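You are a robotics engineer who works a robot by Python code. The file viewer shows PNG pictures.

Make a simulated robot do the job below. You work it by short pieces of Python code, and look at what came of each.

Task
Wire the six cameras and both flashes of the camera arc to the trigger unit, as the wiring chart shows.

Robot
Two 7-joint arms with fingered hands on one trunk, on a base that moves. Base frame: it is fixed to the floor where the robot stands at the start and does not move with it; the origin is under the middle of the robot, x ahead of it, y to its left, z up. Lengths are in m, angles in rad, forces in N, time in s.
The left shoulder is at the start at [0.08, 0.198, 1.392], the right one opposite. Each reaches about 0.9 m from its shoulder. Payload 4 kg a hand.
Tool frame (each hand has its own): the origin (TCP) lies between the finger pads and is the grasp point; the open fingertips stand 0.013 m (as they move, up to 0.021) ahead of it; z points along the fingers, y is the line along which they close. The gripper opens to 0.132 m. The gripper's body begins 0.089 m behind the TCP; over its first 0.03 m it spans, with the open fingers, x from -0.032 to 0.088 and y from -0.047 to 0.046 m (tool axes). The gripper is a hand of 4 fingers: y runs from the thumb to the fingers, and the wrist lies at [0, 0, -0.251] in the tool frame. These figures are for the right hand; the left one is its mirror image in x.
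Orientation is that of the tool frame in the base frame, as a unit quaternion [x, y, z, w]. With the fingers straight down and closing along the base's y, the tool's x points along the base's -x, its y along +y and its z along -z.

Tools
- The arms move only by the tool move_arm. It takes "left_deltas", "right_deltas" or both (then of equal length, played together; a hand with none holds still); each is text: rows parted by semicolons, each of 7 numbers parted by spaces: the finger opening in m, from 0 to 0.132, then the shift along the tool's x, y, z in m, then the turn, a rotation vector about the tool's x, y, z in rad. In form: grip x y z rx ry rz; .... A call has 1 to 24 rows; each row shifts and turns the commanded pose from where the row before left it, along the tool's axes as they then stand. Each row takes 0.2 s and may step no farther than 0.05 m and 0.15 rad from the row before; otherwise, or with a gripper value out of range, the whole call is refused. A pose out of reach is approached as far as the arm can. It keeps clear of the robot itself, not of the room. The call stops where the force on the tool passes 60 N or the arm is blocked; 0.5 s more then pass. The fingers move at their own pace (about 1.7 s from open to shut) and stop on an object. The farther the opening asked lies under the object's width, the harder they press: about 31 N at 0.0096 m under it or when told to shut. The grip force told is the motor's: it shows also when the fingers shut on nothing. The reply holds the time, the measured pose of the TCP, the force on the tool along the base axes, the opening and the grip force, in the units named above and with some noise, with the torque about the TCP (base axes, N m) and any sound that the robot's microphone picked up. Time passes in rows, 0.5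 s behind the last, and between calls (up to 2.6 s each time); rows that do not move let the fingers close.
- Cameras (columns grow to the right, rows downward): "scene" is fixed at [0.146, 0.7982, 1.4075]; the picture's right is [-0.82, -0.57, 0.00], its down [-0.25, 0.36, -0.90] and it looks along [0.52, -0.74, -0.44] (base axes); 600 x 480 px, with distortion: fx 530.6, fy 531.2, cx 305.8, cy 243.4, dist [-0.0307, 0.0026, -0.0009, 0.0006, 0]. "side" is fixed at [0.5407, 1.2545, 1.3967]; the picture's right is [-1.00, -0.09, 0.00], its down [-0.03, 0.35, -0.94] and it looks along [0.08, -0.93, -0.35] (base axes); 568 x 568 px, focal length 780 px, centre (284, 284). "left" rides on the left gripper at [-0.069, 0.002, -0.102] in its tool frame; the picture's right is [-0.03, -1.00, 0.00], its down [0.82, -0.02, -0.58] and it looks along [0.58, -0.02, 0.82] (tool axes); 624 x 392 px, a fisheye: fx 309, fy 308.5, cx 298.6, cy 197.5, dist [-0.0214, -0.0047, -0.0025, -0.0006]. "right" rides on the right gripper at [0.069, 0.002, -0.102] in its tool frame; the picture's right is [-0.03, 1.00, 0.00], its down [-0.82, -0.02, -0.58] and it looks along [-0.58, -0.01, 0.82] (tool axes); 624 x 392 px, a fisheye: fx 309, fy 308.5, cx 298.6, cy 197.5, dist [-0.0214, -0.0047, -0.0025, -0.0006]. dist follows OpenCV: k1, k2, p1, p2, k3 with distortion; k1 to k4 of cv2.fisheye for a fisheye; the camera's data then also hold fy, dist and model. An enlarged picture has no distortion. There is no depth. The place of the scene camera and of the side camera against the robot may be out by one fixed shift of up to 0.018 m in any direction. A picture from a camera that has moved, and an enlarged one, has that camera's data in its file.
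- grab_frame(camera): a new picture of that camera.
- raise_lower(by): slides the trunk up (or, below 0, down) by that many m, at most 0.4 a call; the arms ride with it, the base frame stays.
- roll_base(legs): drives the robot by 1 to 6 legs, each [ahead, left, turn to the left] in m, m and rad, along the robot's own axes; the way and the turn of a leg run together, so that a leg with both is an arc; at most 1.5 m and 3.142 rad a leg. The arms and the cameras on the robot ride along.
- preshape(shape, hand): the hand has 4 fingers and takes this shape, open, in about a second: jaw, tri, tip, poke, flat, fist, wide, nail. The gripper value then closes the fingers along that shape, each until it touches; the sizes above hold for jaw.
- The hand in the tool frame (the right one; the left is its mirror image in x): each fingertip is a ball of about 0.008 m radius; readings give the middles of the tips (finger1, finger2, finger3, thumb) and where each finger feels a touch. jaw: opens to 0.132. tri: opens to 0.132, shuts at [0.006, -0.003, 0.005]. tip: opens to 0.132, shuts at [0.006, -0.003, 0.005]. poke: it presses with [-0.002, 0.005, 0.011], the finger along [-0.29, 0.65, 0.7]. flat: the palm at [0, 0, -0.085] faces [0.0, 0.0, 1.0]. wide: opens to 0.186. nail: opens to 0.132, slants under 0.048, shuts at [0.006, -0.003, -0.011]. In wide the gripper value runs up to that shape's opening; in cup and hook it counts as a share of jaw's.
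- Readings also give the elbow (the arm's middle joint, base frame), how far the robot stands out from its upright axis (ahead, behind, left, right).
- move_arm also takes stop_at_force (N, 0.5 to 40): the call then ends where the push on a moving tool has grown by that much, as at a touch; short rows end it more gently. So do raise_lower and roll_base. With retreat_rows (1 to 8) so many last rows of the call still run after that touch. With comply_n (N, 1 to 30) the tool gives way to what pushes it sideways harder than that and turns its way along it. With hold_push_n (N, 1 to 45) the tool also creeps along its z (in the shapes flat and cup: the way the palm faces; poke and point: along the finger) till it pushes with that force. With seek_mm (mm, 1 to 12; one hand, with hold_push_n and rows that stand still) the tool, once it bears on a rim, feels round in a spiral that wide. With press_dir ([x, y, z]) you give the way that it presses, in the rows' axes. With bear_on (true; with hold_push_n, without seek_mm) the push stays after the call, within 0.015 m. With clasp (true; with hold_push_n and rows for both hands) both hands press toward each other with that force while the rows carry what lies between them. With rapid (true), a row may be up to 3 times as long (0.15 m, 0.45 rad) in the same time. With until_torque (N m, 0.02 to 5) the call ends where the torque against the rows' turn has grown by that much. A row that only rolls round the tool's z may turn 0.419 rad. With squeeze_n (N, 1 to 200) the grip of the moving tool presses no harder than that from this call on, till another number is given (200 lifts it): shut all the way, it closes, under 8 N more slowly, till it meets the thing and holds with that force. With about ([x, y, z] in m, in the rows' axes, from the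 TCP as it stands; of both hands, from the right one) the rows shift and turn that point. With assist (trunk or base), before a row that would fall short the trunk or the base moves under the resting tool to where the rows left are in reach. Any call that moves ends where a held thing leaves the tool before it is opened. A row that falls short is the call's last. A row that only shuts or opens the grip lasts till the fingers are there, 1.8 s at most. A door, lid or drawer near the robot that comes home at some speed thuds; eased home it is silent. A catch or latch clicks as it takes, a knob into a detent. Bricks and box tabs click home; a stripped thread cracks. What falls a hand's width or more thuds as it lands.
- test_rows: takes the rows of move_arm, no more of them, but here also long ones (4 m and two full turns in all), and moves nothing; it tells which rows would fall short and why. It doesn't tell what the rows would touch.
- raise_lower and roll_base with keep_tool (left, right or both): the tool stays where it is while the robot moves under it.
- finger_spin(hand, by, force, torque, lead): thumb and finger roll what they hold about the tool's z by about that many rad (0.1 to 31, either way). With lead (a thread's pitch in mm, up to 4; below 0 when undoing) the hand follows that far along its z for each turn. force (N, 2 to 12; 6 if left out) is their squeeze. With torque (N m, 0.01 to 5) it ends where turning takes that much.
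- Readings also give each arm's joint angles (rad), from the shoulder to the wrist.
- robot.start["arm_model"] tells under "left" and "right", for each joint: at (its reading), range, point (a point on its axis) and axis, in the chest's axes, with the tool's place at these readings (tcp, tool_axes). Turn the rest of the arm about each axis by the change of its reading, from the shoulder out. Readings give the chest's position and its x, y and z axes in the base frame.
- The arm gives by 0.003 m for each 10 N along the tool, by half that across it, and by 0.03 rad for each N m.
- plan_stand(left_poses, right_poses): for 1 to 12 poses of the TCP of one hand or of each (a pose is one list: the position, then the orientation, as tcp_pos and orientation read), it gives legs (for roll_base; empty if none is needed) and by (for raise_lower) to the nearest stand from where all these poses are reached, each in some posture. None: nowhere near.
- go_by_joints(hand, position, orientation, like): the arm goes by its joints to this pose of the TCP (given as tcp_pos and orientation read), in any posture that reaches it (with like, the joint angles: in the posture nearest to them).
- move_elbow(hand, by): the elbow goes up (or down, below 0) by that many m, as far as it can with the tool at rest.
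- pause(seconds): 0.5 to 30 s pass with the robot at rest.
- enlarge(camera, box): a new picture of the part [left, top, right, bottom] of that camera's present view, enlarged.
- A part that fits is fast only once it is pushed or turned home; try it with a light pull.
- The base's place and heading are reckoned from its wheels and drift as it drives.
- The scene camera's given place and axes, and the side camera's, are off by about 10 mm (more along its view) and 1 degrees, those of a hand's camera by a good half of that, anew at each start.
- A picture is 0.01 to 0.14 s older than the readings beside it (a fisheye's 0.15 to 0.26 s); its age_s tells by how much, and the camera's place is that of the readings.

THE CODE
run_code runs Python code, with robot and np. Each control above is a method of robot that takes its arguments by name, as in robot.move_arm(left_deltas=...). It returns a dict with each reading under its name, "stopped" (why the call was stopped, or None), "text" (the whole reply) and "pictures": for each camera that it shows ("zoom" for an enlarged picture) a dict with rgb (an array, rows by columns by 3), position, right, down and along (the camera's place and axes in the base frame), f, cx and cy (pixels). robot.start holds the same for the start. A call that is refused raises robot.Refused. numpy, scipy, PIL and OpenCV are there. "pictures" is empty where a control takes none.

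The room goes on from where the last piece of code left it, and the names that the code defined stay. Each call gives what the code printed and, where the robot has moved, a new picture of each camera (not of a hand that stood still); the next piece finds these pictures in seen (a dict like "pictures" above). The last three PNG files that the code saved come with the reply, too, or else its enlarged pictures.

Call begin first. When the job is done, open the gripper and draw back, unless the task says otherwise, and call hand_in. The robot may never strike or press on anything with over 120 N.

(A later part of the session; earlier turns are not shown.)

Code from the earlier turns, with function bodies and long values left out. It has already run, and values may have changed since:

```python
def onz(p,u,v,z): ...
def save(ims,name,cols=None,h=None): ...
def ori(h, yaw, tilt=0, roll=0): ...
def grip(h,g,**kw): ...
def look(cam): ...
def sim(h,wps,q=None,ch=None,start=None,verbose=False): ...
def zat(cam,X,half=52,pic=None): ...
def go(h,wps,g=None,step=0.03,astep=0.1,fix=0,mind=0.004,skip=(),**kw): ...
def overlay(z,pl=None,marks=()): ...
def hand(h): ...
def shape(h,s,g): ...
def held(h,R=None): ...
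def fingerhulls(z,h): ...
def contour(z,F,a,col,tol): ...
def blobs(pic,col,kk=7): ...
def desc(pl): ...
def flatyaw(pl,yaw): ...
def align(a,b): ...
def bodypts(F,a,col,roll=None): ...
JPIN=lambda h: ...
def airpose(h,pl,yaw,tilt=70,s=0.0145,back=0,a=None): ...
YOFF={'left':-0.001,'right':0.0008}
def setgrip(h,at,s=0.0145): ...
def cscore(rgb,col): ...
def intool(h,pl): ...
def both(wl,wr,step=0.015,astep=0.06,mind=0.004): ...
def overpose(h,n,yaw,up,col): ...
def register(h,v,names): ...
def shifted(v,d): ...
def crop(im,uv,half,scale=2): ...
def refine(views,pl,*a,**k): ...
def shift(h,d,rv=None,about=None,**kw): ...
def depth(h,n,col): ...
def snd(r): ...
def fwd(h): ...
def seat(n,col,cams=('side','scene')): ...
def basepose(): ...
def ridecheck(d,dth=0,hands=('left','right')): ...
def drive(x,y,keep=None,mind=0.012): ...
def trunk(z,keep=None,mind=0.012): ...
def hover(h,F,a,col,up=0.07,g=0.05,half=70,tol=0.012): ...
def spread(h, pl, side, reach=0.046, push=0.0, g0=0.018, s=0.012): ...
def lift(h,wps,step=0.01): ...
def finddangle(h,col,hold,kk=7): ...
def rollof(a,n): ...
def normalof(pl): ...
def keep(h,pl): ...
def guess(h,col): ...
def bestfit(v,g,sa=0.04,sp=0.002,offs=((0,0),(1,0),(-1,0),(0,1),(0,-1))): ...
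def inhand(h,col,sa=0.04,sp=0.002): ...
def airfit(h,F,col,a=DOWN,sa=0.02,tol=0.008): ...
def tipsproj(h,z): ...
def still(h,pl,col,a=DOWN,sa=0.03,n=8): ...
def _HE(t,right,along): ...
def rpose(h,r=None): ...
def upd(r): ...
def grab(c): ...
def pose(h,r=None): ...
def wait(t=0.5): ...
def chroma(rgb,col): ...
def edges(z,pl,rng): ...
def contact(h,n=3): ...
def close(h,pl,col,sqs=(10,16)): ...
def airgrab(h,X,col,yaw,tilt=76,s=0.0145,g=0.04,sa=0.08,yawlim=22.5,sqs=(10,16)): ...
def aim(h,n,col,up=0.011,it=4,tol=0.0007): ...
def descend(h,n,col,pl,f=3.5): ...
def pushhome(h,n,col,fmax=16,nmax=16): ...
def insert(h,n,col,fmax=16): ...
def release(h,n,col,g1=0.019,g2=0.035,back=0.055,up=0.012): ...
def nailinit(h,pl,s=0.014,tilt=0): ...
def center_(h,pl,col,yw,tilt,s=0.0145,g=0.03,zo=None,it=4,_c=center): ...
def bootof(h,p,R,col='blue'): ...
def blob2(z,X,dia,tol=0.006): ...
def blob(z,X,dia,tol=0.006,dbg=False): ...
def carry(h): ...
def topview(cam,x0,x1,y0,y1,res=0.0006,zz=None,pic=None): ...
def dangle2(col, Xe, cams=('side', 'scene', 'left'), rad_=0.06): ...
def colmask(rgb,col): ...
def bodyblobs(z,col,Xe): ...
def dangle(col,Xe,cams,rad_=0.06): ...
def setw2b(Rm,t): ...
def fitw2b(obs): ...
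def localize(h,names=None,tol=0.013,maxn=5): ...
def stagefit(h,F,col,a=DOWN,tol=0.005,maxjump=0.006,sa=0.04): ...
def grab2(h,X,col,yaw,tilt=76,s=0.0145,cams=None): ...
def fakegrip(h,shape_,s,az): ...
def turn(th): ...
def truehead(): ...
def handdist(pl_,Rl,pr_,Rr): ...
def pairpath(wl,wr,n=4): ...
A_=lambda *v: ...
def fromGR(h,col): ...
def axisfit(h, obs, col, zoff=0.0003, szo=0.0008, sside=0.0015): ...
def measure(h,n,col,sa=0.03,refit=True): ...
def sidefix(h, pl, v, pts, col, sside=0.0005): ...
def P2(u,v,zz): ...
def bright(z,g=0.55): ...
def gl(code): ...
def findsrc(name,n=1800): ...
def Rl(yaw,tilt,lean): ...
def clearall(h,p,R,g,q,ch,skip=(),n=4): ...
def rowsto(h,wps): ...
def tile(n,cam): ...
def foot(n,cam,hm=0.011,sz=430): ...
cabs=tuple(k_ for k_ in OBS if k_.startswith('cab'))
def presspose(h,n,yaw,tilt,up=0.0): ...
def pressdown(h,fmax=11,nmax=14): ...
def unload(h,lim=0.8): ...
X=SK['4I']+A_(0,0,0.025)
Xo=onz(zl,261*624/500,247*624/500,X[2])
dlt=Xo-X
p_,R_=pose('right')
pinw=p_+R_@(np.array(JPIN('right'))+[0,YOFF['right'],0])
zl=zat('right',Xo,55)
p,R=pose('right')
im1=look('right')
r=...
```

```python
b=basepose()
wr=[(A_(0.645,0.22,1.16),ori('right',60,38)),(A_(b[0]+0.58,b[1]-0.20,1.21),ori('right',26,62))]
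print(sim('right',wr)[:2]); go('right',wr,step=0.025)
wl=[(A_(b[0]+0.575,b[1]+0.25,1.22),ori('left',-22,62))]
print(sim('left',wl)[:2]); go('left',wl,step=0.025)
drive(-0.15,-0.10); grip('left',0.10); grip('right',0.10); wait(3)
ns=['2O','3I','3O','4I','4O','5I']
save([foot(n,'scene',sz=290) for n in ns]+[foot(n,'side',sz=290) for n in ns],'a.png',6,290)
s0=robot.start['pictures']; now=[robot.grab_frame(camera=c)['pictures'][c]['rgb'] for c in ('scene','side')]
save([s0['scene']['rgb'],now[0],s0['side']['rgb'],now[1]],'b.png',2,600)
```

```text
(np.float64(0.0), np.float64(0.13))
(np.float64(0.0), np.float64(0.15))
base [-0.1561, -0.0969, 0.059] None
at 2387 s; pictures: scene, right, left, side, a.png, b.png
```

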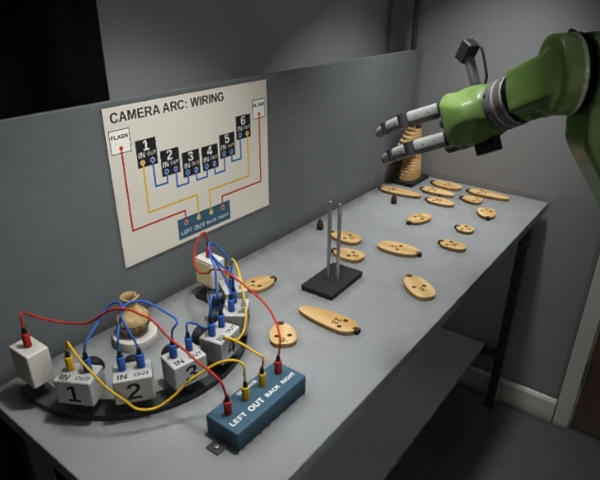

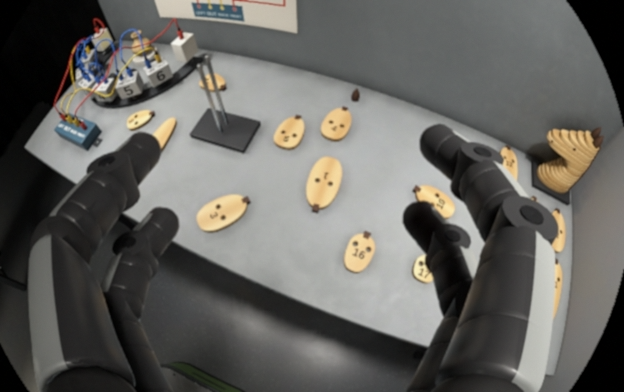

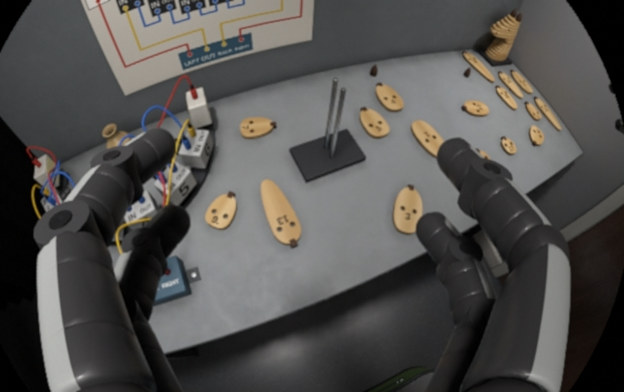

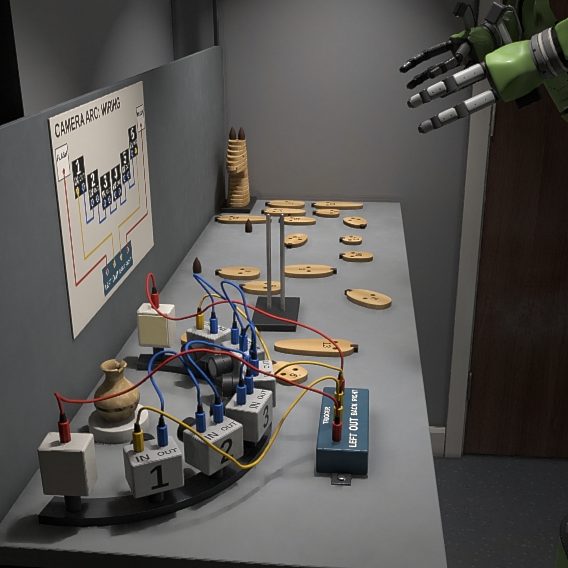

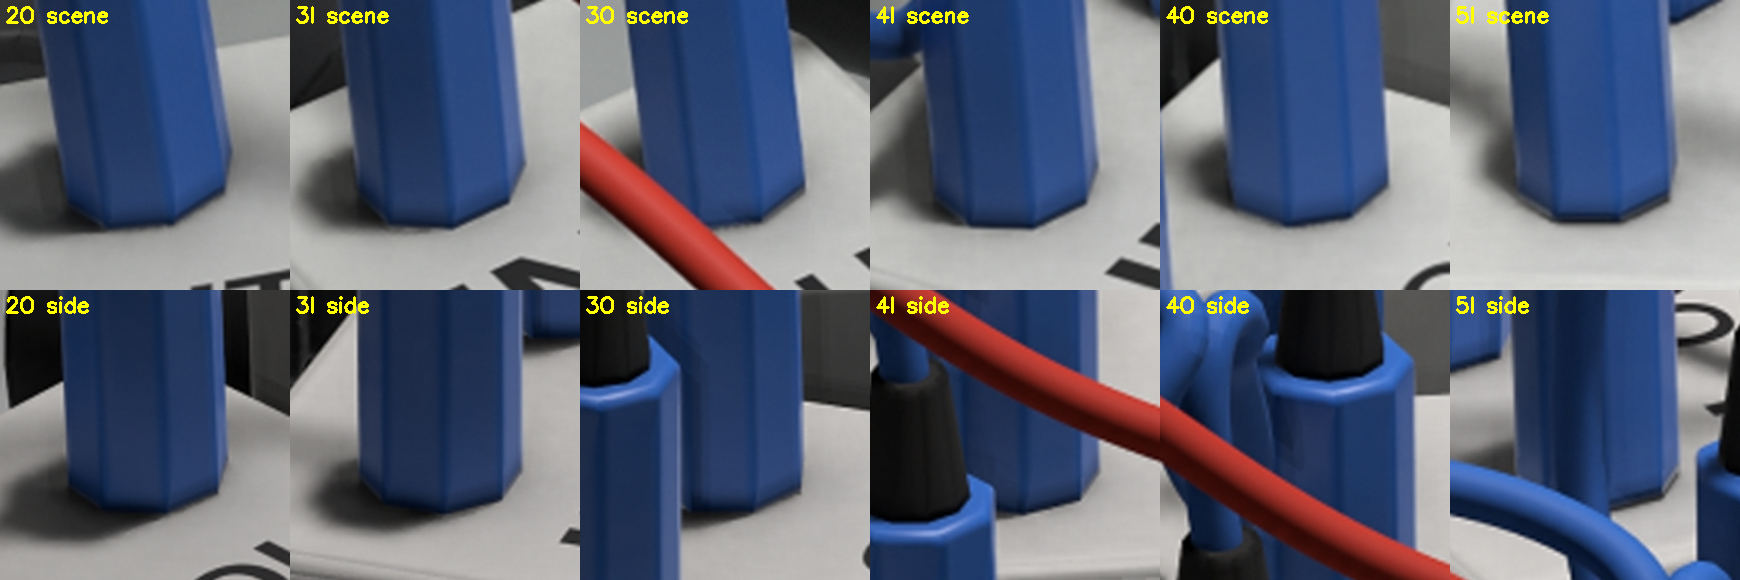

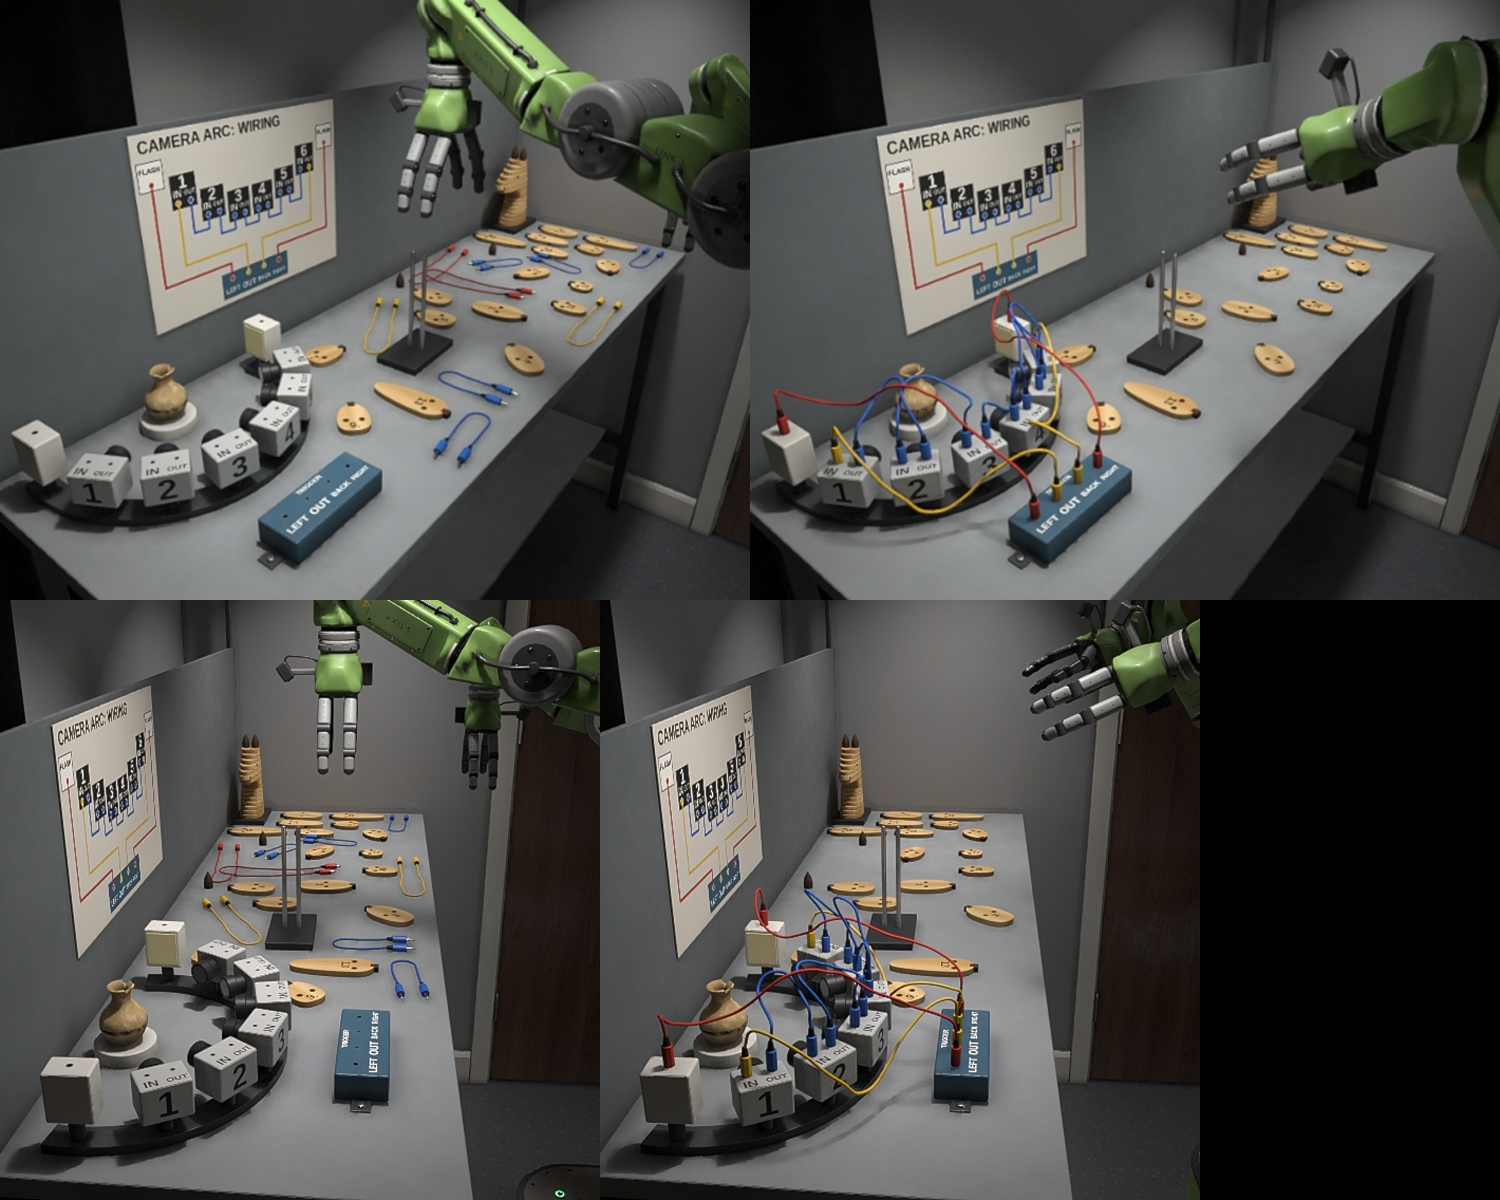

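Request:
hand_in()

```text
Handed in.
```

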